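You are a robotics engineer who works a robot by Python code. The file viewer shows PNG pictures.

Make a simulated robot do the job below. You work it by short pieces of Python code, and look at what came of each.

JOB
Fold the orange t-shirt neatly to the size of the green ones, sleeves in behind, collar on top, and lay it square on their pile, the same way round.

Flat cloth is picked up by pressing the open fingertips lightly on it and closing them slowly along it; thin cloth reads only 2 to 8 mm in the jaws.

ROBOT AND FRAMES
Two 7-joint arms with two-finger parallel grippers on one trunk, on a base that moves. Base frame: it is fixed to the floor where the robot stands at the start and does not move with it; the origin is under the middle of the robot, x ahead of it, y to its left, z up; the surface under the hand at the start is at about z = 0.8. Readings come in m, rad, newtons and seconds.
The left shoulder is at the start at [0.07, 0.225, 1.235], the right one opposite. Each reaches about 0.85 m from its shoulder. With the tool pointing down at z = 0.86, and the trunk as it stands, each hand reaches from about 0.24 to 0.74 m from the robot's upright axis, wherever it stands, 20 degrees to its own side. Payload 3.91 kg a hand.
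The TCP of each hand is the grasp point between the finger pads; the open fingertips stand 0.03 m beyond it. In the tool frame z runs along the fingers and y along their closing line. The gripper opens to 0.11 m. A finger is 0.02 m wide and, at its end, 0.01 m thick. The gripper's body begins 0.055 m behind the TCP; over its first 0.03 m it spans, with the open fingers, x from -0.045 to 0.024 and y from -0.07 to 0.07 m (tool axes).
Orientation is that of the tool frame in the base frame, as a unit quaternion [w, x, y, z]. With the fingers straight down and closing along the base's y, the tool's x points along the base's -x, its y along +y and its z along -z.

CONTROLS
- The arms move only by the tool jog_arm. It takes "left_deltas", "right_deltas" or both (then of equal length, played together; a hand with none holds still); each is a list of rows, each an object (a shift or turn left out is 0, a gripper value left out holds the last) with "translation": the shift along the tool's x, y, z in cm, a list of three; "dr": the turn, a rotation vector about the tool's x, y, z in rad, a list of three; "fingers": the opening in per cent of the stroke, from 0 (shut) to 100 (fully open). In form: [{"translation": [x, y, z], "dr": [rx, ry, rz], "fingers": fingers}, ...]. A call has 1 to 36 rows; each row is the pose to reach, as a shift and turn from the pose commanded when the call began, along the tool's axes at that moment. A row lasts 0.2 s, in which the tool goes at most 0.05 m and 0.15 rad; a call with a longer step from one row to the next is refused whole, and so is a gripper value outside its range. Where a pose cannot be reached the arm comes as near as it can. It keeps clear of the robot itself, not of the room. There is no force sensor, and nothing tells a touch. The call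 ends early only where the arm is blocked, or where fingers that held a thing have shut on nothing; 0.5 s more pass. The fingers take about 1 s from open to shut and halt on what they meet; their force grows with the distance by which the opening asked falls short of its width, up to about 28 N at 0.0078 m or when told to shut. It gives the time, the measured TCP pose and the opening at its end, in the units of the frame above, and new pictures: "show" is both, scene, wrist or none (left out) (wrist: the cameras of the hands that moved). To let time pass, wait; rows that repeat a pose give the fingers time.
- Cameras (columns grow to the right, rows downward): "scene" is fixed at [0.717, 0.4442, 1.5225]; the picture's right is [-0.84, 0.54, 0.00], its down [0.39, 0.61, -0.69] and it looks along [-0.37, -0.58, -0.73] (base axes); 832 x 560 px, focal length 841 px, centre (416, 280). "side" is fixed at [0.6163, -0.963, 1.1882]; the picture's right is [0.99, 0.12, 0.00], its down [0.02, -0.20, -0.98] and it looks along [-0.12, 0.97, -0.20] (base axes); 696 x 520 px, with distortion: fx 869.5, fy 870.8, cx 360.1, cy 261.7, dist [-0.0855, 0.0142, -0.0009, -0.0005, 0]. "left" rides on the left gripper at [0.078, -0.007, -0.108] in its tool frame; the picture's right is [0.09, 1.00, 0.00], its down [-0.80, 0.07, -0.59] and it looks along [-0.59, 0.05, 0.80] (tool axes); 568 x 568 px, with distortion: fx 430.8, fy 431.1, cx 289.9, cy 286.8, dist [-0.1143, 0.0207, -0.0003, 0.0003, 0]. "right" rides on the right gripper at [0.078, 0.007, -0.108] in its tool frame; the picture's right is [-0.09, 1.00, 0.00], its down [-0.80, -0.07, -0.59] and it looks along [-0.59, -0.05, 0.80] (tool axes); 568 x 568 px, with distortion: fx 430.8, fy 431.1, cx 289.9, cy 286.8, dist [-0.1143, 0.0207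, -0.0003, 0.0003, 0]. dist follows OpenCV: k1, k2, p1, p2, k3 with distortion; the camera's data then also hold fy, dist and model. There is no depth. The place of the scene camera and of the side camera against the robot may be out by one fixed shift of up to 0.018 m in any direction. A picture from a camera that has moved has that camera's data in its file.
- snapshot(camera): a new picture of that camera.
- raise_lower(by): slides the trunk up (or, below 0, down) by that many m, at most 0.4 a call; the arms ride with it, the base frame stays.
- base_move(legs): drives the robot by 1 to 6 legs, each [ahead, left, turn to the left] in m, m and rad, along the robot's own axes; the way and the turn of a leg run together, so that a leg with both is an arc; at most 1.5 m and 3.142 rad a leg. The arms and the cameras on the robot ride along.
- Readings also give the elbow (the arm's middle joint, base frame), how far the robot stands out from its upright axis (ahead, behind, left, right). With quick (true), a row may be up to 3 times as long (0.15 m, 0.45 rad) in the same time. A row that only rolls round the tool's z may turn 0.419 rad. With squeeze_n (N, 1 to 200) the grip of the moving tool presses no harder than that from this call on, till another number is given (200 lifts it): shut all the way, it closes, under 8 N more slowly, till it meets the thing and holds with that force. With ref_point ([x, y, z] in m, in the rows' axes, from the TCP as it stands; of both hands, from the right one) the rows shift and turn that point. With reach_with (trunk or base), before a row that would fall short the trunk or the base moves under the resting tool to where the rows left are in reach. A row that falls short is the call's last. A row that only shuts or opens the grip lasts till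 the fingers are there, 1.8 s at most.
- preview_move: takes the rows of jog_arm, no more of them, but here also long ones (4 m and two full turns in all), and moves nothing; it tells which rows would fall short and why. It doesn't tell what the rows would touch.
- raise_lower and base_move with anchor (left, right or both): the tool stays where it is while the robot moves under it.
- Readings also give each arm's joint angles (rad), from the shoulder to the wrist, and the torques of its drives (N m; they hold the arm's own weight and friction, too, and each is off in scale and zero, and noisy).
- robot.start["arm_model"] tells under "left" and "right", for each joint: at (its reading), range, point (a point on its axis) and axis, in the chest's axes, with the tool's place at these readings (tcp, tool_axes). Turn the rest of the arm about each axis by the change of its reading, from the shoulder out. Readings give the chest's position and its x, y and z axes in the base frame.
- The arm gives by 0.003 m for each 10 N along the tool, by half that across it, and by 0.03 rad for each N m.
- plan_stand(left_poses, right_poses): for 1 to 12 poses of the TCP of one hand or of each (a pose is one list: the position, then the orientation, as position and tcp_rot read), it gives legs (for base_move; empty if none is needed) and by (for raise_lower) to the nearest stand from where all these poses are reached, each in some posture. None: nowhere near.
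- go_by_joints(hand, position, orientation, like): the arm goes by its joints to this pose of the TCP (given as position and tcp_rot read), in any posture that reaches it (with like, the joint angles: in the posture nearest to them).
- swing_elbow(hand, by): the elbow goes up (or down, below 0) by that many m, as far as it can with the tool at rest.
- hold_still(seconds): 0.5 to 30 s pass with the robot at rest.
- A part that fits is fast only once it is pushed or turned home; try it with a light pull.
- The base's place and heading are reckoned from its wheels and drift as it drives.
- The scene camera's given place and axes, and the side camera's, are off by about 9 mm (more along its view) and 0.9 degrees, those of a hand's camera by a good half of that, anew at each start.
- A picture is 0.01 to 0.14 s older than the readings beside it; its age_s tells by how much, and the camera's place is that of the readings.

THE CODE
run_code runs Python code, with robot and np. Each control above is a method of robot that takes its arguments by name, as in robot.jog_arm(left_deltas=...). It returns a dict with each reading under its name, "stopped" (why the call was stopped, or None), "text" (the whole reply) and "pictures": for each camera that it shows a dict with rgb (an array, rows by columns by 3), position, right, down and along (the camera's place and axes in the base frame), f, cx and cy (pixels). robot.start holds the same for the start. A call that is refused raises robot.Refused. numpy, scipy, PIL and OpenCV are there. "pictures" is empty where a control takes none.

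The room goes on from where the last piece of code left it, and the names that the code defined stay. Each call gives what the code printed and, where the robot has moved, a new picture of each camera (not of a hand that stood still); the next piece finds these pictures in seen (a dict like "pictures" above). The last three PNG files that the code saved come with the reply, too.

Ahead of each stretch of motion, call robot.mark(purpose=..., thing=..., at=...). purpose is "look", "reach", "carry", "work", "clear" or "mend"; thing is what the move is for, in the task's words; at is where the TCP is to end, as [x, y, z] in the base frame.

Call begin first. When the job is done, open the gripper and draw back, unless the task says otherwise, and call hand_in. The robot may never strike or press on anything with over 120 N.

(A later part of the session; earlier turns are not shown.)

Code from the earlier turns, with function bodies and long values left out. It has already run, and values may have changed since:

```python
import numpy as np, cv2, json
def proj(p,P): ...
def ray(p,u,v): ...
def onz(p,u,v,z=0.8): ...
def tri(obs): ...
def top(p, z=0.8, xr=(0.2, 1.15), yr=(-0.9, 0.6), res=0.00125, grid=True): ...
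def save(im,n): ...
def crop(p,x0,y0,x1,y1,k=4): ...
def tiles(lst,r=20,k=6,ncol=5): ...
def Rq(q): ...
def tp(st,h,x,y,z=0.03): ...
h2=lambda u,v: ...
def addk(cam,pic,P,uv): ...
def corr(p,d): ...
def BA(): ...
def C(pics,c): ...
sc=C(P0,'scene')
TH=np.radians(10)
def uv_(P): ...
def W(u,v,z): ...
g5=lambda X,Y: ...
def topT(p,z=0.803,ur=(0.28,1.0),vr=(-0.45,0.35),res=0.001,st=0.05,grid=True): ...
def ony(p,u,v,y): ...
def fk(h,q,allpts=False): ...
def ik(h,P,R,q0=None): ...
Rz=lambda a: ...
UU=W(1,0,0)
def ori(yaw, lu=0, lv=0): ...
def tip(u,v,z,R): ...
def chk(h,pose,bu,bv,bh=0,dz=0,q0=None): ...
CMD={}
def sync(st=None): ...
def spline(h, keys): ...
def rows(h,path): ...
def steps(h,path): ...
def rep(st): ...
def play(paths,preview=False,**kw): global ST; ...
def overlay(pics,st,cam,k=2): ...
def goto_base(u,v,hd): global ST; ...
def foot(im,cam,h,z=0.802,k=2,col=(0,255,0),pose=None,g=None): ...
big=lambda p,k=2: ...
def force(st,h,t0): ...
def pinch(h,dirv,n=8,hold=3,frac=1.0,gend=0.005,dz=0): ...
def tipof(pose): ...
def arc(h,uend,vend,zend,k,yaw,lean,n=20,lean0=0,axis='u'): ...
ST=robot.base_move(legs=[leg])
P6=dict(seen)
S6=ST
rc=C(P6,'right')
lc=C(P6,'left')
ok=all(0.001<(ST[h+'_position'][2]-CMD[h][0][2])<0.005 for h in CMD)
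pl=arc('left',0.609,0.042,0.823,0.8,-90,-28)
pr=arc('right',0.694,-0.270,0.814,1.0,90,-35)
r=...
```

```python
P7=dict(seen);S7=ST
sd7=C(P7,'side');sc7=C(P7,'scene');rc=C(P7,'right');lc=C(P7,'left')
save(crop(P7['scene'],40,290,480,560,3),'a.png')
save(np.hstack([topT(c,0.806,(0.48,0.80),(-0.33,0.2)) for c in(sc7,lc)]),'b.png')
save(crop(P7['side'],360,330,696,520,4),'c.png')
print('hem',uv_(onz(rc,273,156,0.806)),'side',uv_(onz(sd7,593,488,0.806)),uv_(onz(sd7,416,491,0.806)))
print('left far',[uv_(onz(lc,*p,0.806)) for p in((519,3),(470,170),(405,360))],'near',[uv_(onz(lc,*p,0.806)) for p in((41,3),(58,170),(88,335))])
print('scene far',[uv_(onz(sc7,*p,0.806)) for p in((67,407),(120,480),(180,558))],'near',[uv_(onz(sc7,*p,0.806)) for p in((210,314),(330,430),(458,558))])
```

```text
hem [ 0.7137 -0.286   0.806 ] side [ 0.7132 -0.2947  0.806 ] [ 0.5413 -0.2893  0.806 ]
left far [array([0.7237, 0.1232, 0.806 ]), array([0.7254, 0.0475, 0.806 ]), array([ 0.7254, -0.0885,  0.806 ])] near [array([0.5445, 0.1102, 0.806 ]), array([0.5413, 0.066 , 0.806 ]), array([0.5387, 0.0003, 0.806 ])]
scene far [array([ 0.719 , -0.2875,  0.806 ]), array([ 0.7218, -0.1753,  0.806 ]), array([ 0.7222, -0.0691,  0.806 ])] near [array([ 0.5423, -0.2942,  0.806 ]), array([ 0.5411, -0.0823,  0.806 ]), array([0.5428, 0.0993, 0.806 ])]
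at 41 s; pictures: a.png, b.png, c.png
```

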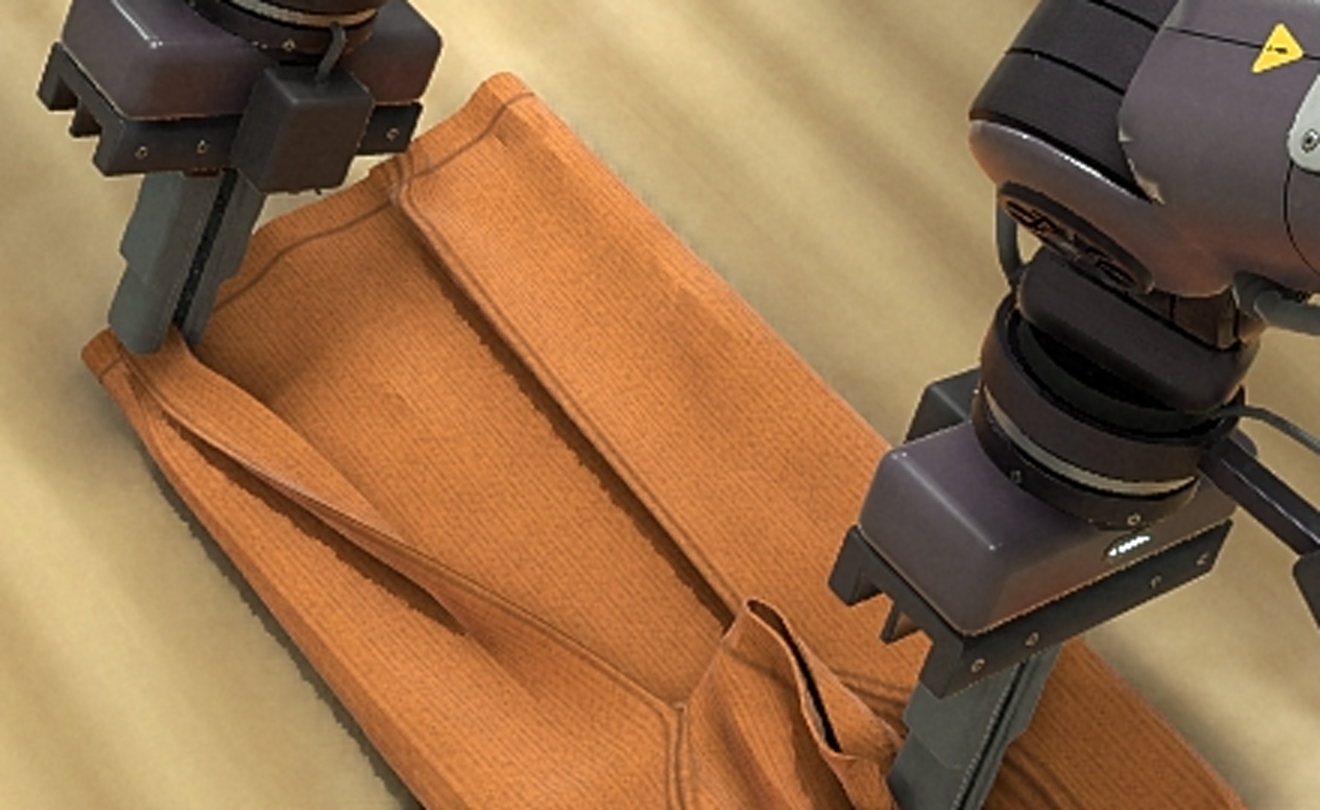

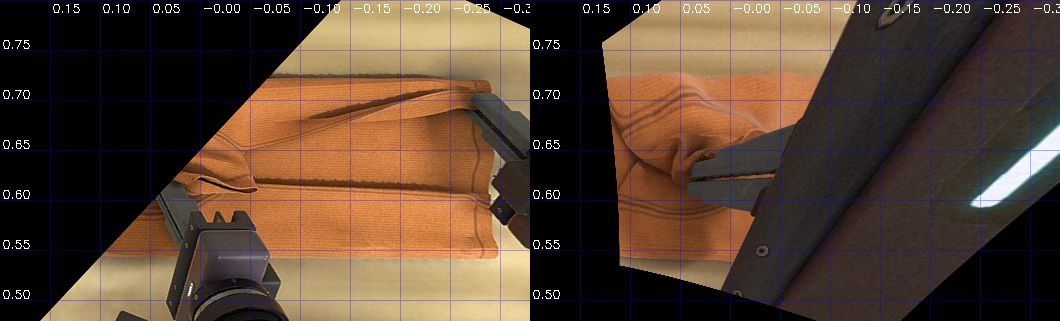

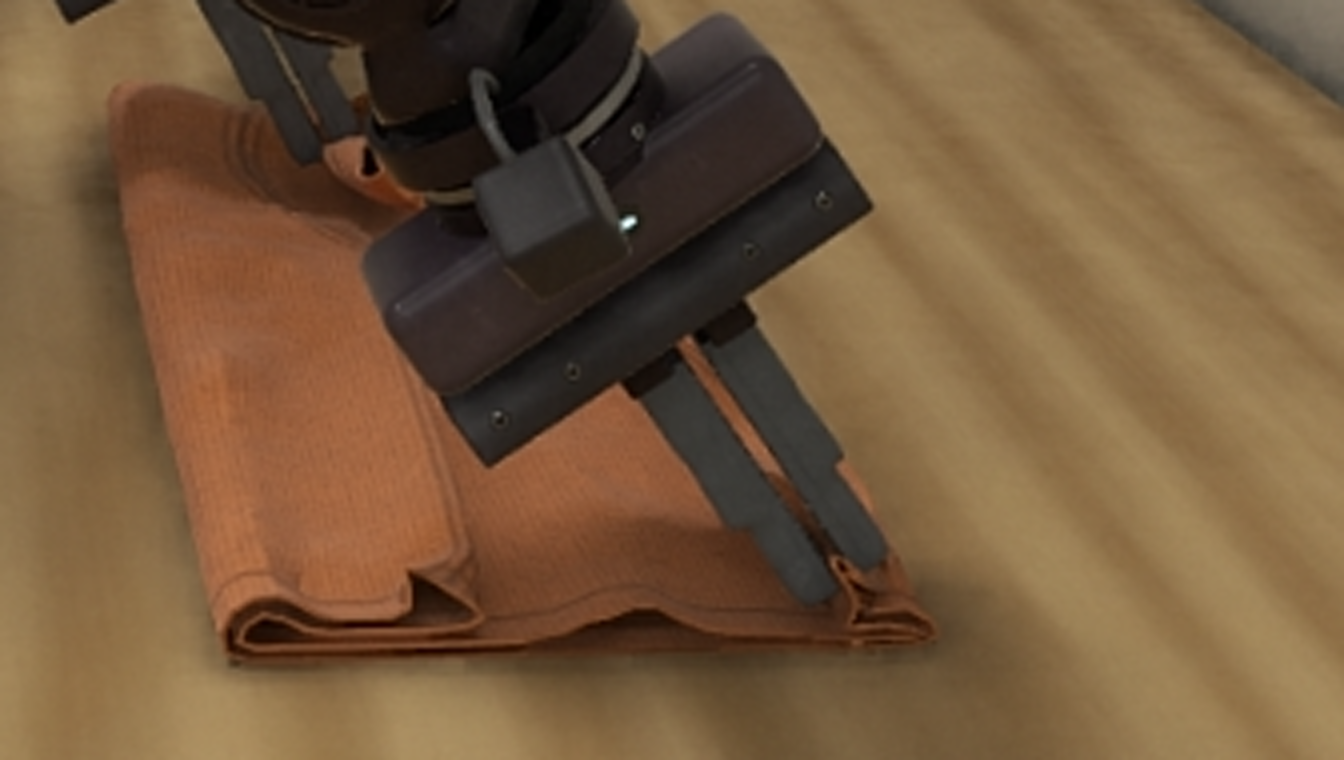

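```python
pl=spline('left',[(3,tip(0.599,0.042,0.822,ori(-90,-28)),0.0),(8,tip(0.588,0.042,0.824,ori(-90,-10)),0.026),(14,tip(0.552,0.042,0.820,ori(-90,5)),0.026),(19,tip(0.545,0.042,0.885,ori(-90,0)),0.036)])
pr=spline('right',[(3,tip(0.693,-0.270,0.815,ori(90,-28)),0.0),(8,tip(0.682,-0.270,0.816,ori(90,-6)),0.024),(14,tip(0.637,-0.270,0.813,ori(90,10)),0.024),(19,tip(0.63,-0.270,0.885,ori(90,0)),0.036)])
r=play({'left':pl,'right':pr},preview=True)
if 'every row is in reach' in r['text']:
    robot.mark(purpose='clear',thing='orange t-shirt, far side and sleeve',at=pl[-1][0].tolist())
    r=play({'left':pl,'right':pr})
```

```text
{'left': array([0.019, 0.082]), 'right': array([0.022, 0.087])}
every row is in reach
left tip [0.5448 0.0416 0.8856] err [-0.0002 -0.0006  0.0006] rot err 0.006 gap 0.036 
   q [1.737, 0.822, -1.97, 2.306, -1.292, -0.103, 1.449] tau [10.8, -0.2, 6.59, 0.88, -0.03, 0.0, 0.06] elbow [0.44, 0.394, 1.263]
right tip [ 0.6293 -0.2703  0.8854] err [-0.0007 -0.0003  0.0004] rot err 0.0017 gap 0.0367 
   q [1.738, 0.698, -1.955, 1.995, -1.265, 0.002, 1.274] tau [13.19, -0.11, 7.78, 0.24, -0.1, -0.11, -0.09] elbow [0.6079, -0.425, 1.267]
t 49.3 stopped None base [0.2401, -0.0795, 0.174] chest [0.238, -0.0807, 1.2341]
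at 49 s; pictures: scene, right, left, side
```

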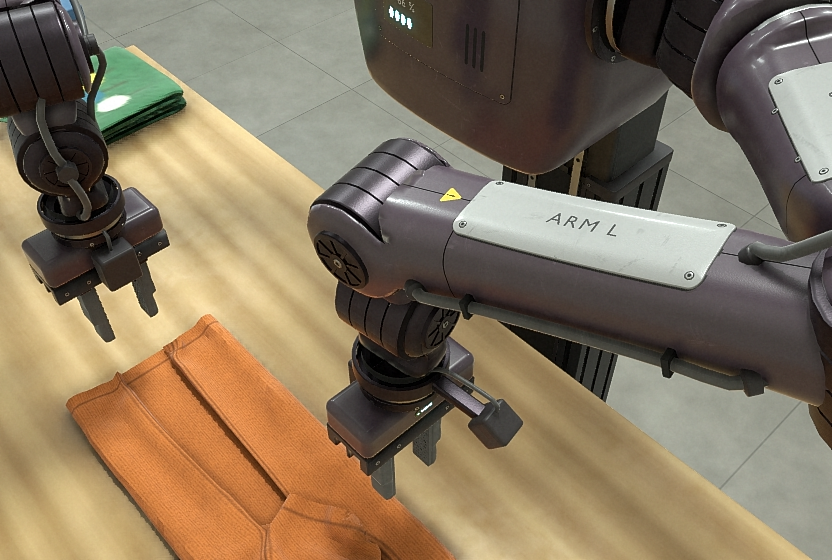

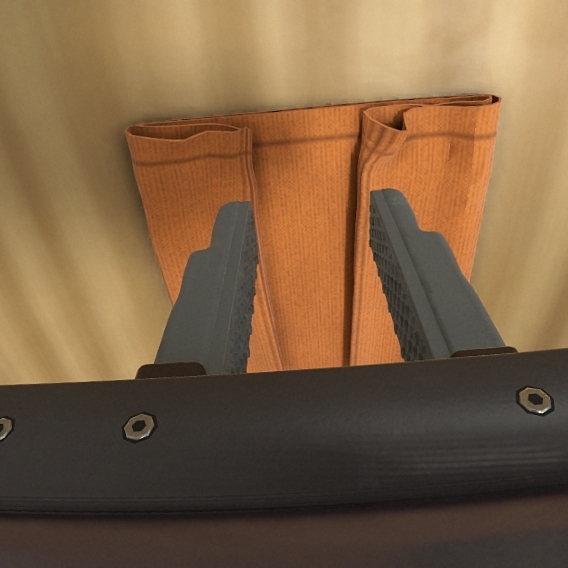

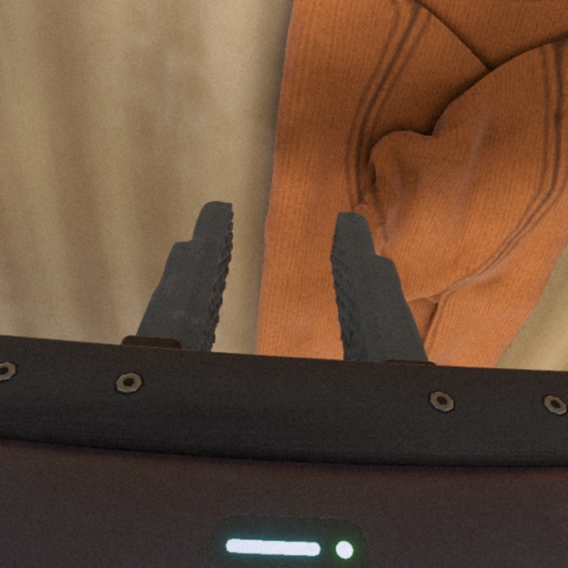

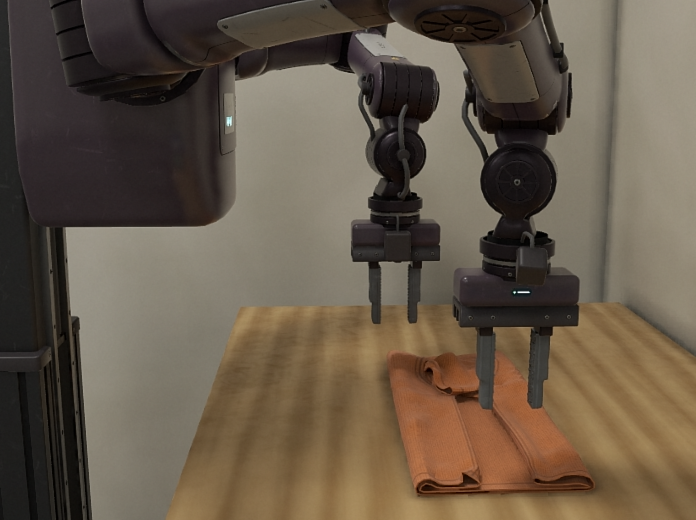

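```python
P8=dict(seen);S8=ST
sd8=C(P8,'side');sc8=C(P8,'scene');rc=C(P8,'right');lc=C(P8,'left')
save(crop(P8['scene'],40,290,480,560,3),'a.png')
save(np.vstack([np.hstack([topT(c,0.806,(0.48,0.80),(-0.33,0.2)) for c in(sc8,sd8)]),np.hstack([topT(c,0.806,(0.48,0.80),(-0.33,0.2)) for c in(lc,rc)])]),'b.png')
save(crop(P8['side'],360,330,696,520,4),'c.png')
print('hem',uv_(onz(rc,125,130,0.806)),uv_(onz(rc,502,98,0.806)),'side',uv_(onz(sd8,594,484,0.806)),uv_(onz(sd8,416,491,0.806)))
```

```text
hem [ 0.715  -0.2858  0.806 ] [ 0.5364 -0.2852  0.806 ] side [ 0.7168 -0.2862  0.806 ] [ 0.5413 -0.2893  0.806 ]
at 49 s; pictures: a.png, b.png, c.png
```

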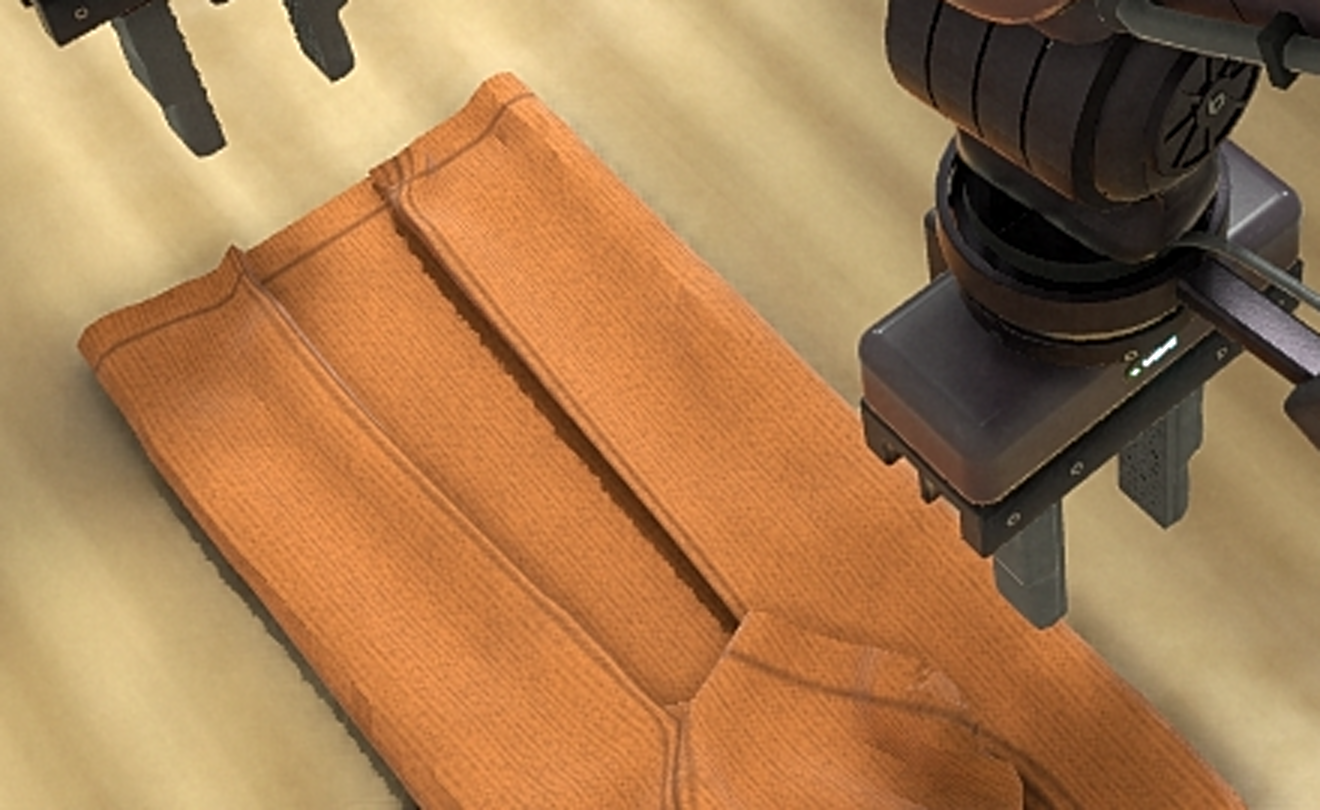

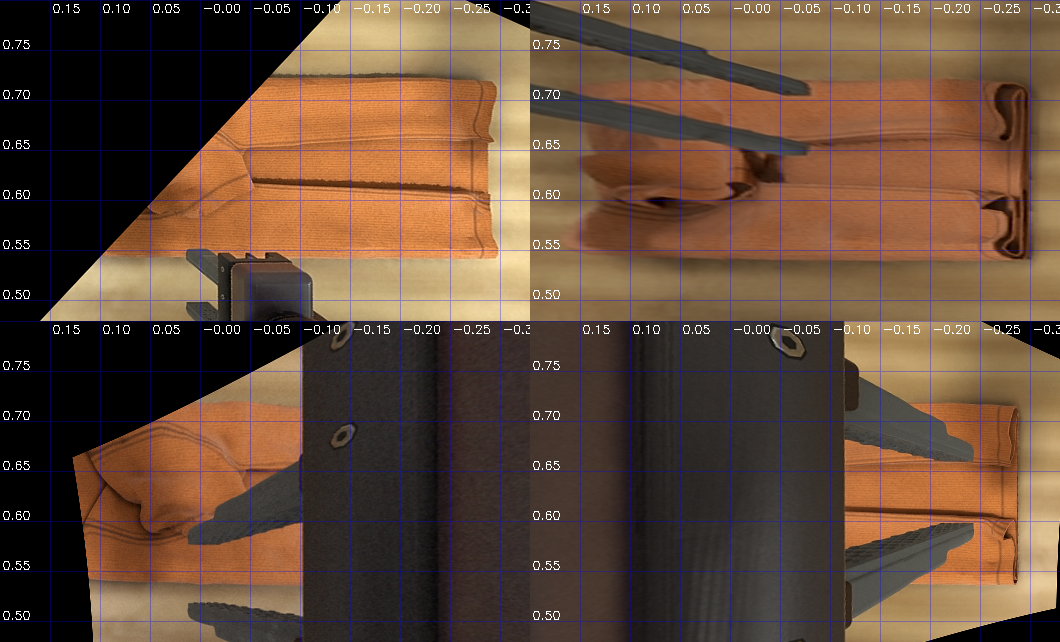

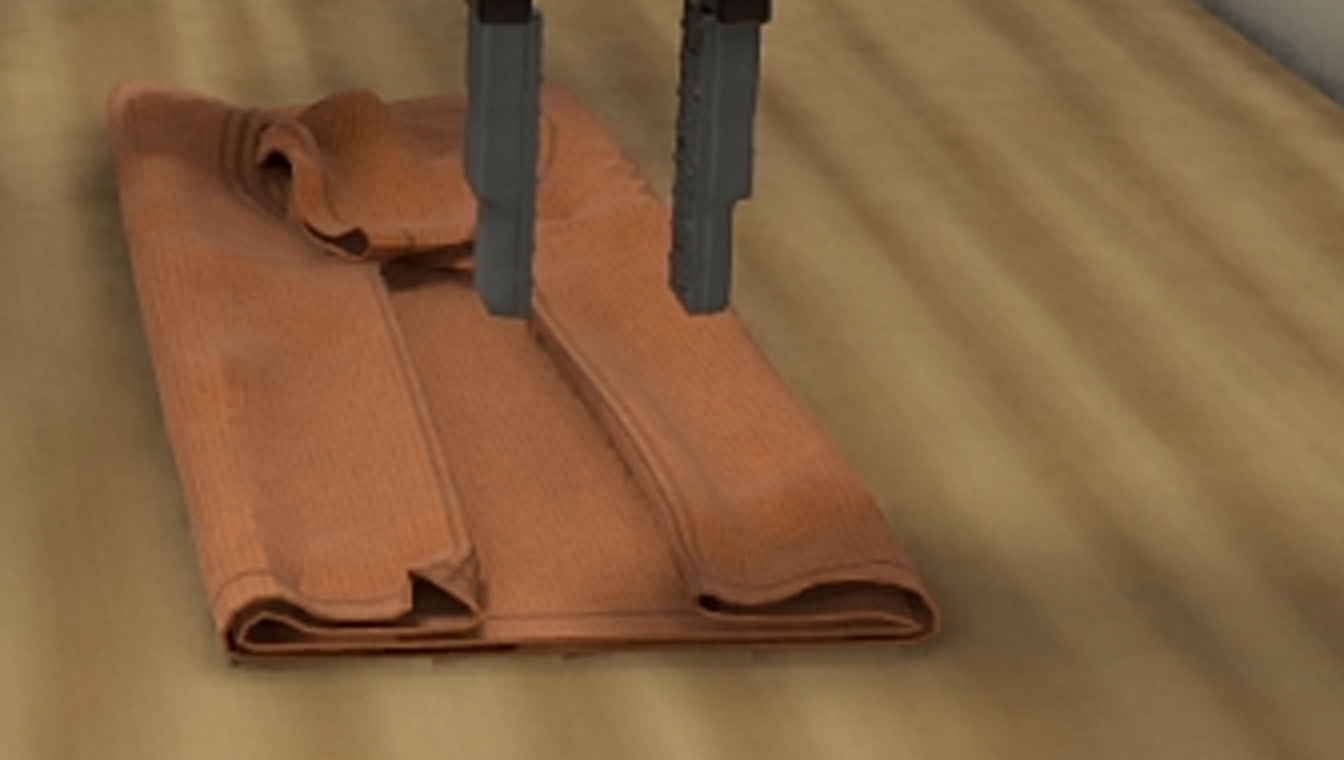

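```python
def segd(a,b,c,d):
    t=np.linspace(0,1,15)[:,None]; A=a+(b-a)*t; B=c+(d-c)*t
    return np.linalg.norm(A[:,None]-B[None],axis=-1).min()
def caps(h,q):
    P,R,pts,axs=fk(h,q,True); T=lambda x,y,z:P+R@np.array([x,y,z])
    return [('upper',pts[1],pts[3],.055),('fore',pts[3],pts[4],.048),('w',pts[4],pts[5],.048),('fl',pts[5],T(0,0,-.11),.04),
            ('body',T(0,-.045,-.08),T(0,.045,-.08),.03),('box',T(-.03,0,-.07),T(-.03,0,-.085),.02),('cam',T(.078,0,-.108),T(.085,0,-.115),.02),('fing',T(0,0,-.05),T(0,0,.02),.015)]
def clear(ql,qr):
    return min((round(segd(a[1],a[2],b[1],b[2])-a[3]-b[3],3),a[0],b[0]) for a in caps('left',ql) for b in caps('right',qr))
def test(bu,bv,bh,lst,dz=0):
    ql=np.array(ST['left_joint angles']);qr=np.array(ST['right_joint angles'])
    for L,Rr in lst:
        ql,e1,r1=chk('left',L,bu,bv,bh,dz,ql);qr,e2,r2=chk('right',Rr,bu,bv,bh,dz,qr)
        print('  L',ql.round(2),round(e1+r1,3),' R',qr.round(2),round(e2+r2,3),clear(ql,qr))
for st in[(0.22,-0.12,0),(0.12,-0.06,0),(0.14,0.02,-25)]:
  for yr in(0,179):
    print(st,yr)
    test(*st,[(tip(0.704,v,z,ori(-179,8,lv)),tip(0.55,v,z,ori(yr,-8,lv))) for v,z,lv in((0.125,0.805,0),(-0.06,0.93,-15),(-0.25,0.82,-35),(-0.26,0.81,-8))])
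# the blue table at the right
print('blue leg',[uv_(onz(sc,62,73,z)) for z in(0,0.3,0.5)],'top corner',[uv_(onz(sc,85,10,z)) for z in(0.45,0.6,0.75)])
```

```text
(0.22, -0.12, 0) 0
  L [ 1.81  0.52 -2.49  1.52 -0.87  0.37 -0.58] 0.0  R [ 0.9  -0.38 -1.42  1.11 -1.43 -0.86  2.88] 0.141 (np.float64(0.059), 'fore', 'fore')
  L [ 1.97 -0.07 -2.28  1.36 -1.26  0.62 -0.29] 0.0  R [ 1.13  0.41 -1.3   2.09 -1.45 -0.41  2.98] 0.171 (np.float64(0.037), 'fore', 'fore')
  L [ 1.44 -0.38 -1.93  0.83 -1.45  0.   -0.39] 0.489  R [ 0.8   1.32 -1.46  2.2  -0.63 -0.1   2.13] 0.0 (np.float64(0.067), 'body', 'box')
  L [ 1.29 -0.38 -1.62  0.59 -1.45 -0.15 -0.59] 0.156  R [ 1.01  0.97 -1.52  2.23 -1.21 -0.57  2.66] 0.0 (np.float64(0.068), 'box', 'box')
(0.22, -0.12, 0) 179
  L [ 1.81  0.52 -2.49  1.52 -0.87  0.37 -0.58] 0.0  R [ 0.9  -0.38 -1.42  1.11 -1.43 -0.85 -0.24] 0.141 (np.float64(0.05), 'box', 'cam')
  L [ 1.97 -0.07 -2.28  1.36 -1.26  0.62 -0.29] 0.0  R [ 1.39  0.29 -1.5   2.11 -1.45 -0.32  0.2 ] 0.0 (np.float64(0.044), 'box', 'cam')
  L [ 1.44 -0.38 -1.93  0.83 -1.45  0.   -0.39] 0.489  R [ 1.06  1.32 -1.74  2.21 -0.57 -0.08 -0.97] 0.0 (np.float64(0.04), 'body', 'cam')
  L [ 1.29 -0.38 -1.62  0.59 -1.45 -0.15 -0.59] 0.156  R [ 1.22  0.96 -1.76  2.24 -1.1  -0.52 -0.42] 0.0 (np.float64(0.034), 'box', 'cam')
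(0.12, -0.06, 0) 0
  L [ 1.67  0.14 -2.55  0.97 -0.84  0.7  -0.58] 0.0  R [ 1.09 -0.38 -1.42  0.84 -1.43 -0.67  2.69] 0.004 (np.float64(0.002), 'fore', 'fore')
  L [ 1.82 -0.38 -2.55  0.73 -1.2   0.91 -0.5 ] 0.103  R [ 1.3   0.5  -1.35  1.92 -1.45 -0.27  2.89] 0.0 (np.float64(-0.001), 'fore', 'fore')
  L [ 0.77 -0.38 -0.89  0.81 -0.14 -1.66 -2.26] 0.56  R [ 0.98  1.23 -1.46  1.86 -0.77  0.16  2.06] 0.0 (np.float64(0.041), 'body', 'box')
  L [ 0.92 -0.38 -0.61  0.56 -0.87 -1.22 -1.59] 0.417  R [ 1.13  1.02 -1.52  1.94 -1.13 -0.33  2.37] 0.0 (np.float64(0.056), 'body', 'box')
(0.12, -0.06, 0) 179
  L [ 1.67  0.14 -2.55  0.97 -0.84  0.7  -0.58] 0.0  R [ 1.11 -0.38 -1.45  0.84 -1.42 -0.64 -0.41] 0.005 (np.float64(0.002), 'fore', 'fore')
  L [ 1.82 -0.38 -2.55  0.73 -1.2   0.91 -0.5 ] 0.103  R [ 1.3   0.5  -1.35  1.92 -1.45 -0.27 -0.23] 0.0 (np.float64(-0.001), 'fore', 'fore')
  L [ 0.77 -0.38 -0.89  0.81 -0.14 -1.66 -2.26] 0.56  R [ 0.98  1.23 -1.46  1.86 -0.77  0.16 -1.07] 0.0 (np.float64(0.039), 'body', 'cam')
  L [ 0.92 -0.38 -0.61  0.56 -0.87 -1.22 -1.59] 0.417  R [ 1.14  1.02 -1.52  1.94 -1.13 -0.33 -0.76] 0.0 (np.float64(0.025), 'body', 'cam')
(0.14, 0.02, -25) 0
  L [ 1.81  0.81 -2.45  1.52 -0.93  0.33 -0.42] 0.0  R [ 0.82 -0.38 -1.34  1.1  -1.34 -0.94  2.3 ] 0.153 (np.float64(0.097), 'box', 'box')
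  L [ 1.89  0.08 -2.39  1.09 -1.33  0.72 -0.29] 0.0  R [ 1.32  0.19 -1.37  1.68 -1.45 -0.2   2.54] 0.0 (np.float64(0.054), 'fore', 'fore')
  L [ 1.53 -0.38 -2.55  0.52 -1.18  0.71 -0.17] 0.509  R [ 1.1   0.67 -1.4   1.39 -1.13  0.24  1.73] 0.0 (np.float64(0.061), 'body', 'box')
  L [ 1.44 -0.36 -2.55  0.35 -1.    0.84 -0.11] 0.195  R [ 1.2   0.58 -1.51  1.57 -1.23 -0.25  2.03] 0.0 (np.float64(0.045), 'fore', 'w')
(0.14, 0.02, -25) 179
  L [ 1.81  0.81 -2.45  1.52 -0.93  0.33 -0.42] 0.0  R [ 0.82 -0.38 -1.35  1.1  -1.34 -0.94 -0.82] 0.153 (np.float64(0.065), 'box', 'cam')
  L [ 1.89  0.08 -2.39  1.09 -1.33  0.72 -0.29] 0.0  R [ 1.32  0.19 -1.37  1.68 -1.45 -0.2  -0.59] 0.0 (np.float64(0.044), 'box', 'cam')
  L [ 1.53 -0.38 -2.55  0.52 -1.18  0.71 -0.17] 0.509  R [ 1.1   0.67 -1.4   1.39 -1.13  0.24 -1.39] 0.0 (np.float64(0.035), 'body', 'cam')
  L [ 1.44 -0.36 -2.55  0.35 -1.    0.84 -0.11] 0.195  R [ 1.2   0.58 -1.51  1.57 -1.23 -0.25 -1.1 ] 0.0 (np.float64(0.03), 'box', 'cam')
blue leg [array([ 0.022 , -2.2128,  0.    ]), array([ 0.1753, -1.7104,  0.3   ]), array([ 0.2775, -1.3756,  0.5   ])] top corner [array([ 0.0743, -1.6869,  0.45  ]), array([ 0.176 , -1.4036,  0.6   ]), array([ 0.2777, -1.1204,  0.75  ])]
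at 49 s; pictures: none, as the robot has not moved
```

```python
def ev(bu,bv,bh,dz,v,z,lv,lu=(0,0),yr=179):
    ql,e1,r1=chk('left',tip(0.704,v,z,ori(-179,lu[0],lv)),bu,bv,bh,dz,np.array([1.7,0.3,-2.2,1.4,-1.1,0.3,-0.3]))
    qr,e2,r2=chk('right',tip(0.55,v,z,ori(yr,lu[1],lv)),bu,bv,bh,dz,np.array([1.5,0.3,-1.9,1.8,-1.1,0,-0.3 if yr else 2.6]))
    return round(e1*5+r1,2),round(e2*5+r2,2),float(clear(ql,qr)[0])
for bh in(0,-20):
  for bu in(0.22,0.27):
    for dz in(-0.08,0,0.08):
        print('bh',bh,'bu',bu,'dz',dz)
        print('   start',[(d,ev(bu,0.125-d,bh,dz,0.125,0.805,0)) for d in(0.05,0.15,0.245)])
        print('   end  ',[(d,ev(bu,-0.25-d,bh,dz,-0.25,0.82,-30)) for d in(-0.13,-0.05,0.05)])
```

```text
bh 0 bu 0.22 dz -0.08
   start [(0.05, (np.float64(0.0), np.float64(0.0), 0.009)), (0.15, (np.float64(0.0), np.float64(0.0), 0.009)), (0.245, (np.float64(0.0), np.float64(0.23), 0.018))]
   end   [(-0.13, (np.float64(0.53), np.float64(0.0), 0.017)), (-0.05, (np.float64(0.26), np.float64(0.0), 0.006)), (0.05, (np.float64(0.0), np.float64(0.0), 0.002))]
bh 0 bu 0.22 dz 0
   start [(0.05, (np.float64(0.0), np.float64(0.0), 0.009)), (0.15, (np.float64(0.0), np.float64(0.0), 0.009)), (0.245, (np.float64(0.0), np.float64(0.23), 0.02))]
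   end   [(-0.13, (np.float64(0.54), np.float64(0.0), 0.015)), (-0.05, (np.float64(0.28), np.float64(0.0), 0.007)), (0.05, (np.float64(0.0), np.float64(0.0), 0.006))]
bh 0 bu 0.22 dz 0.08
   start [(0.05, (np.float64(0.0), np.float64(0.0), 0.009)), (0.15, (np.float64(0.0), np.float64(0.0), 0.009)), (0.245, (np.float64(0.0), np.float64(0.14), 0.022))]
   end   [(-0.13, (np.float64(0.34), np.float64(0.0), 0.001)), (-0.05, (np.float64(0.0), np.float64(0.0), 0.009)), (0.05, (np.float64(0.02), np.float64(0.0), 0.008))]
bh 0 bu 0.27 dz -0.08
   start [(0.05, (np.float64(0.0), np.float64(0.0), 0.009)), (0.15, (np.float64(0.0), np.float64(0.0), 0.009)), (0.245, (np.float64(0.0), np.float64(0.25), 0.014))]
   end   [(-0.13, (np.float64(0.48), np.float64(0.0), 0.022)), (-0.05, (np.float64(0.21), np.float64(0.0), 0.009)), (0.05, (np.float64(0.0), np.float64(0.0), 0.004))]
bh 0 bu 0.27 dz 0
   start [(0.05, (np.float64(0.0), np.float64(0.0), 0.009)), (0.15, (np.float64(0.0), np.float64(0.0), 0.009)), (0.245, (np.float64(0.0), np.float64(0.22), 0.016))]
   end   [(-0.13, (np.float64(0.5), np.float64(0.0), 0.021)), (-0.05, (np.float64(0.23), np.float64(0.0), 0.01)), (0.05, (np.float64(0.0), np.float64(0.0), 0.009))]
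bh 0 bu 0.27 dz 0.08
   start [(0.05, (np.float64(0.0), np.float64(0.0), 0.009)), (0.15, (np.float64(0.0), np.float64(0.0), 0.009)), (0.245, (np.float64(0.0), np.float64(0.07), 0.014))]
   end   [(-0.13, (np.float64(0.24), np.float64(0.0), 0.001)), (-0.05, (np.float64(0.25), np.float64(0.0), 0.008)), (0.05, (np.float64(0.0), np.float64(0.0), 0.009))]
bh -20 bu 0.22 dz -0.08
   start [(0.05, (np.float64(0.0), np.float64(0.0), 0.009)), (0.15, (np.float64(0.0), np.float64(0.3), 0.029)), (0.245, (np.float64(0.0), np.float64(0.7), 0.059))]
   end   [(-0.13, (np.float64(0.07), np.float64(0.0), 0.007)), (-0.05, (np.float64(0.0), np.float64(0.0), 0.009)), (0.05, (np.float64(0.0), np.float64(0.0), 0.009))]
bh -20 bu 0.22 dz 0
   start [(0.05, (np.float64(0.0), np.float64(0.0), 0.009)), (0.15, (np.float64(0.0), np.float64(0.26), 0.029)), (0.245, (np.float64(0.0), np.float64(0.49), 0.072))]
   end   [(-0.13, (np.float64(0.09), np.float64(0.0), 0.006)), (-0.05, (np.float64(0.0), np.float64(0.0), 0.009)), (0.05, (np.float64(0.0), np.float64(0.0), 0.009))]
bh -20 bu 0.22 dz 0.08
   start [(0.05, (np.float64(0.0), np.float64(0.0), 0.009)), (0.15, (np.float64(0.0), np.float64(0.08), 0.018)), (0.245, (np.float64(0.0), np.float64(0.48), 0.069))]
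   end   [(-0.13, (np.float64(0.17), np.float64(0.0), 0.004)), (-0.05, (np.float64(0.0), np.float64(0.0), 0.009)), (0.05, (np.float64(0.0), np.float64(0.0), 0.009))]
bh -20 bu 0.27 dz -0.08
   start [(0.05, (np.float64(0.0), np.float64(0.0), 0.009)), (0.15, (np.float64(0.0), np.float64(0.29), 0.022)), (0.245, (np.float64(0.0), np.float64(0.67), 0.048))]
   end   [(-0.13, (np.float64(0.02), np.float64(0.0), 0.009)), (-0.05, (np.float64(0.0), np.float64(0.0), 0.009)), (0.05, (np.float64(0.0), np.float64(0.0), 0.009))]
bh -20 bu 0.27 dz 0
   start [(0.05, (np.float64(0.0), np.float64(0.0), 0.009)), (0.15, (np.float64(0.0), np.float64(0.23), 0.021)), (0.245, (np.float64(0.0), np.float64(0.37), 0.053))]
   end   [(-0.13, (np.float64(0.05), np.float64(0.0), 0.008)), (-0.05, (np.float64(0.0), np.float64(0.0), 0.009)), (0.05, (np.float64(0.0), np.float64(0.0), 0.009))]
bh -20 bu 0.27 dz 0.08
   start [(0.05, (np.float64(0.0), np.float64(0.0), 0.009)), (0.15, (np.float64(0.0), np.float64(0.0), 0.009)), (0.245, (np.float64(0.0), np.float64(0.35), 0.05))]
   end   [(-0.13, (np.float64(0.11), np.float64(0.0), 0.007)), (-0.05, (np.float64(0.0), np.float64(0.0), 0.009)), (0.05, (np.float64(0.0), np.float64(0.0), 0.009))]
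at 49 s; pictures: none, as the robot has not moved
```

```python
def emu(pose,stand):
    x,y,a=ST['robot x, y, heading']; B=Rz(a-(TH+np.radians(stand[2])))
    return (np.array([x,y,0])+B@(pose[0]-W(stand[0],stand[1],0)),B@pose[1])
def pv(keys):
    P={'left':[],'right':[]}
    for st,L,Rr in keys:
        P['left'].append(emu(L,st)+(0.03,));P['right'].append(emu(Rr,st)+(0.03,))
    r=robot.preview_move(left_deltas=rows('left',P['left']),right_deltas=rows('right',P['right']));print('  ',r['text'][:600])
def pair(v,z,lv,yr,lu=4,yl=-180): return tip(0.704,v,z,ori(yl,lu,lv)),tip(0.55,v,z,ori(yr,-lu,lv))
for A,B,yr in[((0.22,-0.05,0),(0.22,-0.26,0),0),((0.20,0.02,-15),(0.20,-0.19,-15),0),((0.17,0.02,-15),(0.17,-0.20,-15),0),((0.22,-0.05,0),(0.22,-0.27,0),180)]:
    print(A,B,yr)
    keys=[(A,tip(0.68,0.13,0.88,ori(-135)),tip(0.57,-0.03,0.88,ori((90+yr)/2))),(A,)+pair(0.125,0.85,0,yr),(A,)+pair(0.125,0.802,0,yr),(A,)+pair(0.04,0.92,-10,yr),
          (B,)+pair(-0.235,0.82,-30,yr),(B,)+pair(-0.29,0.815,0,yr),(B,)+pair(-0.25,0.805,-8,yr),(B,)+pair(-0.1,1.02,0,yr)]
    pv(keys)
    ql=np.array([1.7,0.3,-2.2,1.4,-1.1,0.3,-0.3]);qr=np.array([1.5,0.3,-1.9,1.8,-1.1,0,-0.3 if yr else 2.6])
    for st,L,Rr in keys[2:]:
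        ql,e1,r1=chk('left',L,*st,0,ql);qr,e2,r2=chk('right',Rr,*st,0,qr)
        print('     L',ql.round(2),round(e1*5+r1,2),' R',qr.round(2),round(e2*5+r2,2),clear(ql,qr))
```

```text
(0.22, -0.05, 0) (0.22, -0.26, 0) 0
   left hand would fall short: row 5 (row 5: the arm would meet the robot's body; short by 0.021 m and 0.052 rad; another posture of the arm reaches the last pose; with reach_with the robot looks for a place from which the rows are in reach)
right hand would fall short: row 2, 3, 4, 5, 6, 7, 8 (row 2: joint 5, 7 at its end (1 is at the shoulder); short by 0.049 m and 0.244 rad; the last pose is in reach with the trunk moved by -0.25 m; with reach_with the robot looks for a place from which the rows are in reach)
     L [ 1.71  0.48 -2.28  1.55 -0.96  0.2  -0.5 ] 0.0  R [ 1.11 -0.3  -1.61  1.19 -1.45 -0.49  2.98] 0.12 (np.float64(0.025), 'fore', 'fore')
     L [ 1.91  0.18 -2.14  1.53 -1.28  0.37 -0.31] 0.0  R [ 1.24  0.24 -1.4   1.88 -1.45 -0.28  2.98] 0.3 (np.float64(0.018), 'fore', 'fore')
     L [ 1.56 -0.38 -2.33  0.89 -1.45  0.36 -0.38] 0.08  R [ 0.95  0.72 -1.52  2.08 -0.89 -0.43  2.58] 0.0 (np.float64(0.03), 'fore', 'fore')
     L [ 1.58 -0.04 -2.07  1.2  -1.12  0.26 -0.3 ] 0.0  R [ 1.12  0.45 -1.58  1.96 -1.45 -0.49  2.98] 0.13 (np.float64(0.032), 'fore', 'fore')
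     L [ 1.59 -0.07 -2.14  1.17 -1.2   0.26 -0.31] 0.0  R [ 0.99  0.39 -1.48  1.91 -1.45 -0.6   2.98] 0.01 (np.float64(0.029), 'fore', 'fore')
     L [ 2.05  0.57 -1.98  1.69 -1.42  0.44 -0.52] 0.0  R [ 2.01 -0.38 -1.74  1.27 -1.45  0.57  2.98] 0.43 (np.float64(-0.009), 'fore', 'w')
(0.2, 0.02, -15) (0.2, -0.19, -15) 0
   right hand would fall short: row 2, 3, 8 (row 2: the arm would meet the robot's body; short by 0.015 m and 0.07 rad; no clear posture reaches the last pose from here; it does with the base 0.0 m ahead and 0.1 to the left and the trunk moved by 0.15; with reach_with the robot looks for a place from which the rows are in reach)
     L [ 1.73  0.68 -2.29  1.67 -0.97  0.14 -0.35] 0.0  R [ 1.19 -0.38 -1.72  1.22 -1.43 -0.4   2.91] 0.0 (np.float64(0.051), 'fore', 'fore')
     L [ 1.91  0.36 -2.15  1.59 -1.3   0.36 -0.17] 0.0  R [ 1.41  0.08 -1.52  1.81 -1.45 -0.18  2.98] 0.04 (np.float64(0.048), 'fore', 'fore')
     L [ 1.55 -0.36 -2.55  0.77 -1.42  0.63 -0.31] 0.0  R [ 1.13  0.59 -1.63  1.9  -0.91 -0.18  2.43] 0.0 (np.float64(0.027), 'fore', 'fore')
     L [ 1.65  0.09 -2.19  1.26 -1.01  0.33 -0.09] 0.0  R [ 1.33  0.29 -1.76  1.83 -1.36 -0.35  2.84] 0.0 (np.float64(0.046), 'fore', 'fore')
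     L [ 1.65  0.06 -2.25  1.24 -1.09  0.34 -0.11] 0.0  R [ 1.27  0.3  -1.74  1.81 -1.23 -0.35  2.76] 0.0 (np.float64(0.045), 'fore', 'fore')
     L [ 2.21  0.73 -2.17  1.83 -1.34  0.48 -0.31] 0.0  R [ 1.95 -0.35 -1.62  1.42 -1.45  0.39  2.98] 0.21 (np.float64(0.033), 'fore', 'w')
(0.17, 0.02, -15) (0.17, -0.2, -15) 0
   left hand would fall short: row 5 (row 5: joint 3, 5 at its end (1 is at the shoulder); short by 0.01 m and 0.035 rad; another posture of the arm reaches the last pose; with reach_with the robot looks for a place from which the rows are in reach)
right hand would fall short: row 2, 3, 8 (row 2: the arm would meet the robot's body; short by 0.018 m and 0.087 rad; no clear posture reaches the last pose from here; it does with the base -0.071 m ahead and 0.071 to the left and the trunk moved by -0.15; with reach_with the robot looks for a place from which the rows are in reach)
     L [ 1.72  0.64 -2.29  1.54 -0.97  0.2  -0.41] 0.0  R [ 1.13 -0.38 -1.62  1.1  -1.45 -0.47  2.76] 0.02 (np.float64(0.043), 'fore', 'fore')
     L [ 1.9   0.31 -2.18  1.46 -1.3   0.4  -0.26] 0.0  R [ 1.43  0.05 -1.52  1.71 -1.45 -0.17  2.93] 0.0 (np.float64(0.044), 'fore', 'fore')
     L [ 1.51 -0.34 -2.55  0.65 -1.45  0.6  -0.42] 0.03  R [ 1.15  0.51 -1.62  1.79 -0.93 -0.14  2.41] 0.0 (np.float64(0.022), 'fore', 'fore')
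     L [ 1.62  0.1  -2.16  1.14 -1.06  0.35 -0.21] 0.0  R [ 1.34  0.23 -1.74  1.71 -1.35 -0.31  2.77] 0.0 (np.float64(0.042), 'fore', 'fore')
     L [ 1.62  0.07 -2.24  1.12 -1.14  0.36 -0.23] 0.0  R [ 1.28  0.23 -1.72  1.69 -1.22 -0.31  2.7 ] 0.0 (np.float64(0.042), 'fore', 'fore')
     L [ 2.15  0.72 -2.14  1.69 -1.39  0.47 -0.43] 0.0  R [ 1.94 -0.38 -1.63  1.33 -1.45  0.35  2.98] 0.1 (np.float64(0.04), 'fore', 'w')
(0.22, -0.05, 0) (0.22, -0.27, 0) 180
   left hand would fall short: row 5 (row 5: the arm would meet the robot's body; short by 0.017 m and 0.052 rad; another posture of the arm reaches the last pose; with reach_with the robot looks for a place from which the rows are in reach)
right hand would fall short: row 2, 3 (row 2: the arm would meet the robot's body; short by 0.018 m and 0.087 rad; the last pose is in reach with the trunk moved by -0.35 m; with reach_with the robot looks for a place from which the rows are in reach)
     L [ 1.71  0.48 -2.28  1.55 -0.96  0.2  -0.5 ] 0.0  R [ 1.39 -0.38 -1.9   1.28 -1.28 -0.16  0.11] 0.0 (np.float64(0.027), 'box', 'cam')
     L [ 1.91  0.18 -2.14  1.53 -1.28  0.37 -0.31] 0.0  R [ 1.56  0.11 -1.65  1.93 -1.35 -0.15  0.23] 0.0 (np.float64(0.026), 'box', 'cam')
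     L [ 1.56 -0.38 -2.36  0.89 -1.45  0.38 -0.38] 0.05  R [ 1.29  0.64 -1.89  2.08 -0.68 -0.35 -0.4 ] 0.0 (np.float64(0.023), 'box', 'cam')
     L [ 1.6  -0.01 -2.08  1.24 -1.11  0.26 -0.29] 0.0  R [ 1.47  0.26 -1.93  1.97 -1.26 -0.3   0.12] 0.0 (np.float64(0.027), 'box', 'cam')
     L [ 1.6  -0.04 -2.16  1.21 -1.18  0.26 -0.31] 0.0  R [ 1.42  0.28 -1.92  1.94 -1.11 -0.35  0.03] 0.0 (np.float64(0.026), 'box', 'cam')
     L [ 2.07  0.59 -2.02  1.7  -1.41  0.45 -0.53] 0.0  R [ 1.95 -0.3  -1.61  1.52 -1.45  0.31  0.27] 0.0 (np.float64(0.027), 'box', 'cam')
at 49 s; pictures: scene, side
```

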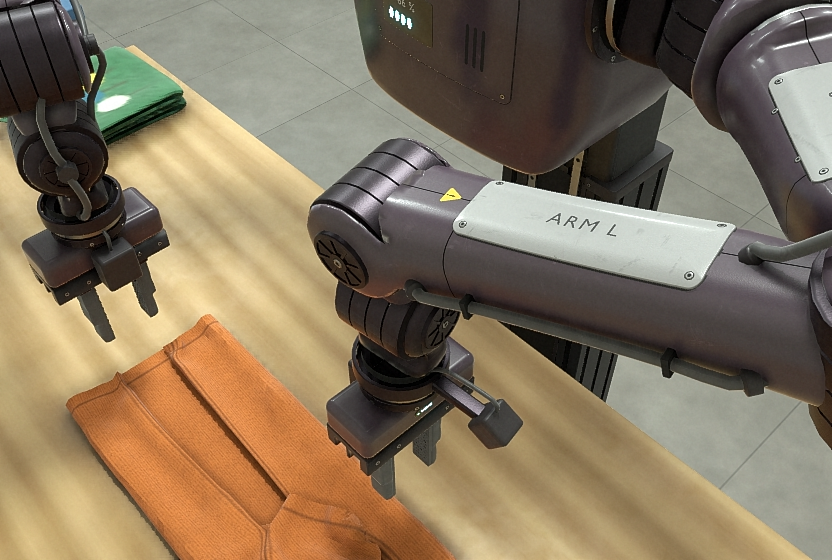

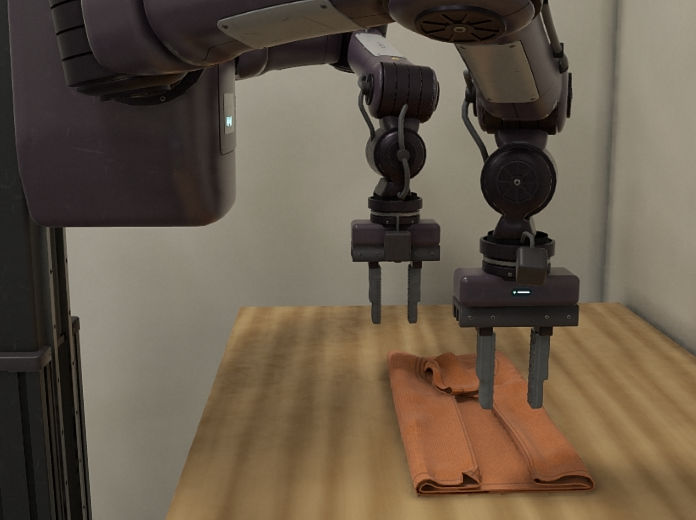

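```python
for A,B,yr in[((0.17,0.07,-15),(0.17,-0.17,-15),0),((0.17,0.09,-20),(0.17,-0.14,-20),0),((0.15,0.12,-25),(0.17,-0.12,-25),0),((0.17,0.06,-15),(0.17,-0.21,-15),0),((0.18,0.04,-10),(0.18,-0.22,-10),0)]:
    print(A,B,yr)
    keys=[(A,tip(0.68,0.2,0.88,ori(-140)),tip(0.57,0.03,0.88,ori((70+yr)/2))),(A,)+pair(0.125,0.85,0,yr),(A,)+pair(0.125,0.802,0,yr),(A,)+pair(0.05,0.92,-10,yr),
          (B,)+pair(-0.235,0.82,-30,yr),(B,)+pair(-0.30,0.815,0,yr),(B,)+pair(-0.25,0.805,-12,yr),(B,)+pair(-0.2,0.95,0,yr)]
    pv(keys)
    ql=np.array([1.7,0.3,-2.2,1.4,-1.1,0.3,-0.3]);qr=np.array([1.5,0.3,-1.9,1.8,-1.1,0,-0.3 if yr else 2.6])
    for st,L,Rr in keys[2:]:
        ql,e1,r1=chk('left',L,*st,0,ql);qr,e2,r2=chk('right',Rr,*st,0,qr)
        print('     L',ql.round(2),round(e1*5+r1,2),' R',qr.round(2),round(e2*5+r2,2),clear(ql,qr))
```

```text
(0.17, 0.07, -15) (0.17, -0.17, -15) 0
   left hand would fall short: row 5, 6 (row 5: joint 2, 3, 5 at its end (1 is at the shoulder); short by 0.025 m and 0.07 rad; another posture of the arm reaches the last pose; with reach_with the robot looks for a place from which the rows are in reach)
     L [ 1.68  0.51 -2.24  1.48 -0.99  0.22 -0.33] 0.0  R [ 1.43 -0.28 -1.92  1.36 -1.23 -0.13  2.96] 0.0 (np.float64(0.058), 'fore', 'fore')
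     L [ 1.87  0.2  -2.16  1.34 -1.31  0.44 -0.24] 0.0  R [ 1.6   0.18 -1.69  1.83 -1.27 -0.03  2.95] 0.0 (np.float64(0.05), 'fore', 'fore')
     L [ 1.49 -0.38 -2.53  0.59 -1.45  0.6  -0.42] 0.11  R [ 1.33  0.57 -1.83  1.83 -0.78 -0.03  2.46] 0.0 (np.float64(0.024), 'fore', 'w')
     L [ 1.57 -0.04 -2.15  0.97 -1.1   0.39 -0.23] 0.0  R [ 1.5   0.31 -1.92  1.79 -1.19 -0.21  2.77] 0.0 (np.float64(0.042), 'fore', 'fore')
     L [ 1.56 -0.12 -2.28  0.88 -1.23  0.44 -0.28] 0.0  R [ 1.42  0.35 -1.89  1.78 -1.01 -0.18  2.67] 0.0 (np.float64(0.038), 'fore', 'fore')
     L [ 1.9   0.36 -2.06  1.47 -1.25  0.42 -0.23] 0.0  R [ 1.69  0.06 -1.66  1.75 -1.45  0.06  2.98] 0.05 (np.float64(0.053), 'fore', 'fore')
(0.17, 0.09, -20) (0.17, -0.14, -20) 0
   left hand would fall short: row 5, 6 (row 5: joint 3, 5 at its end (1 is at the shoulder); short by 0.026 m and 0.07 rad; another posture of the arm reaches the last pose; with reach_with the robot looks for a place from which the rows are in reach)
     L [ 1.69  0.6  -2.25  1.54 -0.98  0.19 -0.28] 0.0  R [ 1.43 -0.32 -1.93  1.34 -1.22 -0.12  2.89] 0.0 (np.float64(0.065), 'fore', 'fore')
     L [ 1.87  0.28 -2.16  1.4  -1.32  0.42 -0.19] 0.0  R [ 1.6   0.14 -1.69  1.79 -1.27 -0.01  2.86] 0.0 (np.float64(0.057), 'fore', 'fore')
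     L [ 1.49 -0.35 -2.55  0.58 -1.45  0.63 -0.38] 0.1  R [ 1.34  0.52 -1.83  1.77 -0.81  0.04  2.38] 0.0 (np.float64(0.024), 'fore', 'w')
     L [ 1.58  0.01 -2.16  0.98 -1.09  0.39 -0.17] 0.0  R [ 1.51  0.29 -1.93  1.74 -1.18 -0.18  2.66] 0.0 (np.float64(0.048), 'fore', 'fore')
     L [ 1.57 -0.08 -2.28  0.9  -1.22  0.45 -0.23] 0.0  R [ 1.43  0.33 -1.89  1.74 -1.01 -0.14  2.58] 0.0 (np.float64(0.044), 'fore', 'fore')
     L [ 1.92  0.41 -2.08  1.5  -1.25  0.41 -0.16] 0.0  R [ 1.73  0.04 -1.69  1.75 -1.41  0.07  2.94] 0.0 (np.float64(0.063), 'fore', 'fore')
(0.15, 0.12, -25) (0.17, -0.12, -25) 0
   left hand would fall short: row 5, 6 (row 5: joint 3, 5 at its end (1 is at the shoulder); short by 0.023 m and 0.07 rad; another posture of the arm reaches the last pose; with reach_with the robot looks for a place from which the rows are in reach)
     L [ 1.69  0.63 -2.25  1.49 -0.99  0.21 -0.27] 0.0  R [ 1.44 -0.36 -1.94  1.25 -1.2  -0.07  2.76] 0.0 (np.float64(0.067), 'fore', 'fore')
     L [ 1.86  0.3  -2.19  1.32 -1.32  0.44 -0.2 ] 0.0  R [ 1.62  0.09 -1.71  1.67 -1.24  0.05  2.72] 0.0 (np.float64(0.058), 'fore', 'fore')
     L [ 1.5  -0.29 -2.55  0.61 -1.45  0.66 -0.34] 0.08  R [ 1.35  0.45 -1.83  1.69 -0.83  0.1   2.32] 0.0 (np.float64(0.028), 'fore', 'w')
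     L [ 1.6   0.09 -2.16  1.04 -1.07  0.38 -0.12] 0.0  R [ 1.52  0.23 -1.94  1.68 -1.16 -0.15  2.57] 0.0 (np.float64(0.055), 'fore', 'fore')
     L [ 1.59  0.01 -2.28  0.96 -1.21  0.44 -0.16] 0.0  R [ 1.44  0.27 -1.9   1.67 -1.01 -0.09  2.5 ] 0.0 (np.float64(0.051), 'fore', 'fore')
     L [ 1.94  0.49 -2.1   1.55 -1.24  0.4  -0.11] 0.0  R [ 1.74 -0.   -1.7   1.71 -1.4   0.08  2.85] 0.0 (np.float64(0.067), 'fore', 'w')
(0.17, 0.06, -15) (0.17, -0.21, -15) 0
   left hand would fall short: row 5 (row 5: joint 3, 5 at its end (1 is at the shoulder); short by 0.005 m and 0.017 rad; another posture of the arm reaches the last pose; with reach_with the robot looks for a place from which the rows are in reach)
right hand would fall short: row 8 (row 8: joint 5, 7 at its end (1 is at the shoulder); short by 0.009 m and 0.017 rad; the last pose is in reach with the trunk moved by -0.3 m; with reach_with the robot looks for a place from which the rows are in reach)
     L [ 1.69  0.54 -2.25  1.49 -0.98  0.21 -0.34] 0.0  R [ 1.42 -0.32 -1.92  1.32 -1.23 -0.13  2.96] 0.0 (np.float64(0.058), 'fore', 'fore')
     L [ 1.87  0.23 -2.17  1.37 -1.31  0.43 -0.25] 0.0  R [ 1.59  0.15 -1.68  1.81 -1.28 -0.04  2.96] 0.0 (np.float64(0.051), 'fore', 'fore')
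     L [ 1.52 -0.32 -2.55  0.68 -1.45  0.6  -0.42] 0.01  R [ 1.32  0.45 -1.82  1.8  -0.78 -0.08  2.52] 0.0 (np.float64(0.024), 'fore', 'fore')
     L [ 1.62  0.1  -2.16  1.14 -1.06  0.35 -0.21] 0.0  R [ 1.49  0.19 -1.91  1.73 -1.21 -0.2   2.84] 0.0 (np.float64(0.047), 'fore', 'fore')
     L [ 1.61  0.02 -2.27  1.07 -1.19  0.38 -0.25] 0.0  R [ 1.41  0.23 -1.88  1.73 -1.02 -0.19  2.75] 0.0 (np.float64(0.044), 'fore', 'fore')
     L [ 1.95  0.47 -2.11  1.56 -1.23  0.41 -0.25] 0.0  R [ 1.69 -0.07 -1.66  1.64 -1.45  0.07  2.98] 0.07 (np.float64(0.049), 'fore', 'fore')
(0.18, 0.04, -10) (0.18, -0.22, -10) 0
   left hand would fall short: row 5 (row 5: the arm would meet the robot's body; short by 0.015 m and 0.052 rad; another posture of the arm reaches the last pose; with reach_with the robot looks for a place from which the rows are in reach)
right hand would fall short: row 8 (row 8: joint 5, 7 at its end (1 is at the shoulder); short by 0.059 m and 0.087 rad; the last pose is in reach with the trunk moved by 0.05 m; with reach_with the robot looks for a place from which the rows are in reach)
     L [ 1.68  0.46 -2.25  1.47 -0.98  0.22 -0.38] 0.0  R [ 1.31 -0.24 -1.79  1.34 -1.35 -0.28  2.98] 0.0 (np.float64(0.046), 'fore', 'fore')
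     L [ 1.87  0.16 -2.15  1.36 -1.31  0.43 -0.27] 0.0  R [ 1.41  0.21 -1.51  1.85 -1.45 -0.18  2.98] 0.03 (np.float64(0.037), 'fore', 'fore')
     L [ 1.51 -0.38 -2.51  0.68 -1.45  0.56 -0.43] 0.04  R [ 1.13  0.58 -1.62  1.88 -0.89 -0.21  2.48] 0.0 (np.float64(0.022), 'fore', 'fore')
     L [ 1.6   0.   -2.14  1.09 -1.08  0.35 -0.25] 0.0  R [ 1.33  0.31 -1.74  1.8  -1.37 -0.34  2.87] 0.0 (np.float64(0.037), 'fore', 'fore')
     L [ 1.59 -0.08 -2.26  1.02 -1.21  0.38 -0.29] 0.0  R [ 1.25  0.35 -1.71  1.8  -1.16 -0.34  2.75] 0.0 (np.float64(0.035), 'fore', 'fore')
     L [ 1.92  0.38 -2.07  1.52 -1.25  0.41 -0.28] 0.0  R [ 1.67  0.02 -1.65  1.7  -1.45  0.08  2.98] 0.18 (np.float64(0.036), 'fore', 'fore')
at 49 s; pictures: scene, side
```

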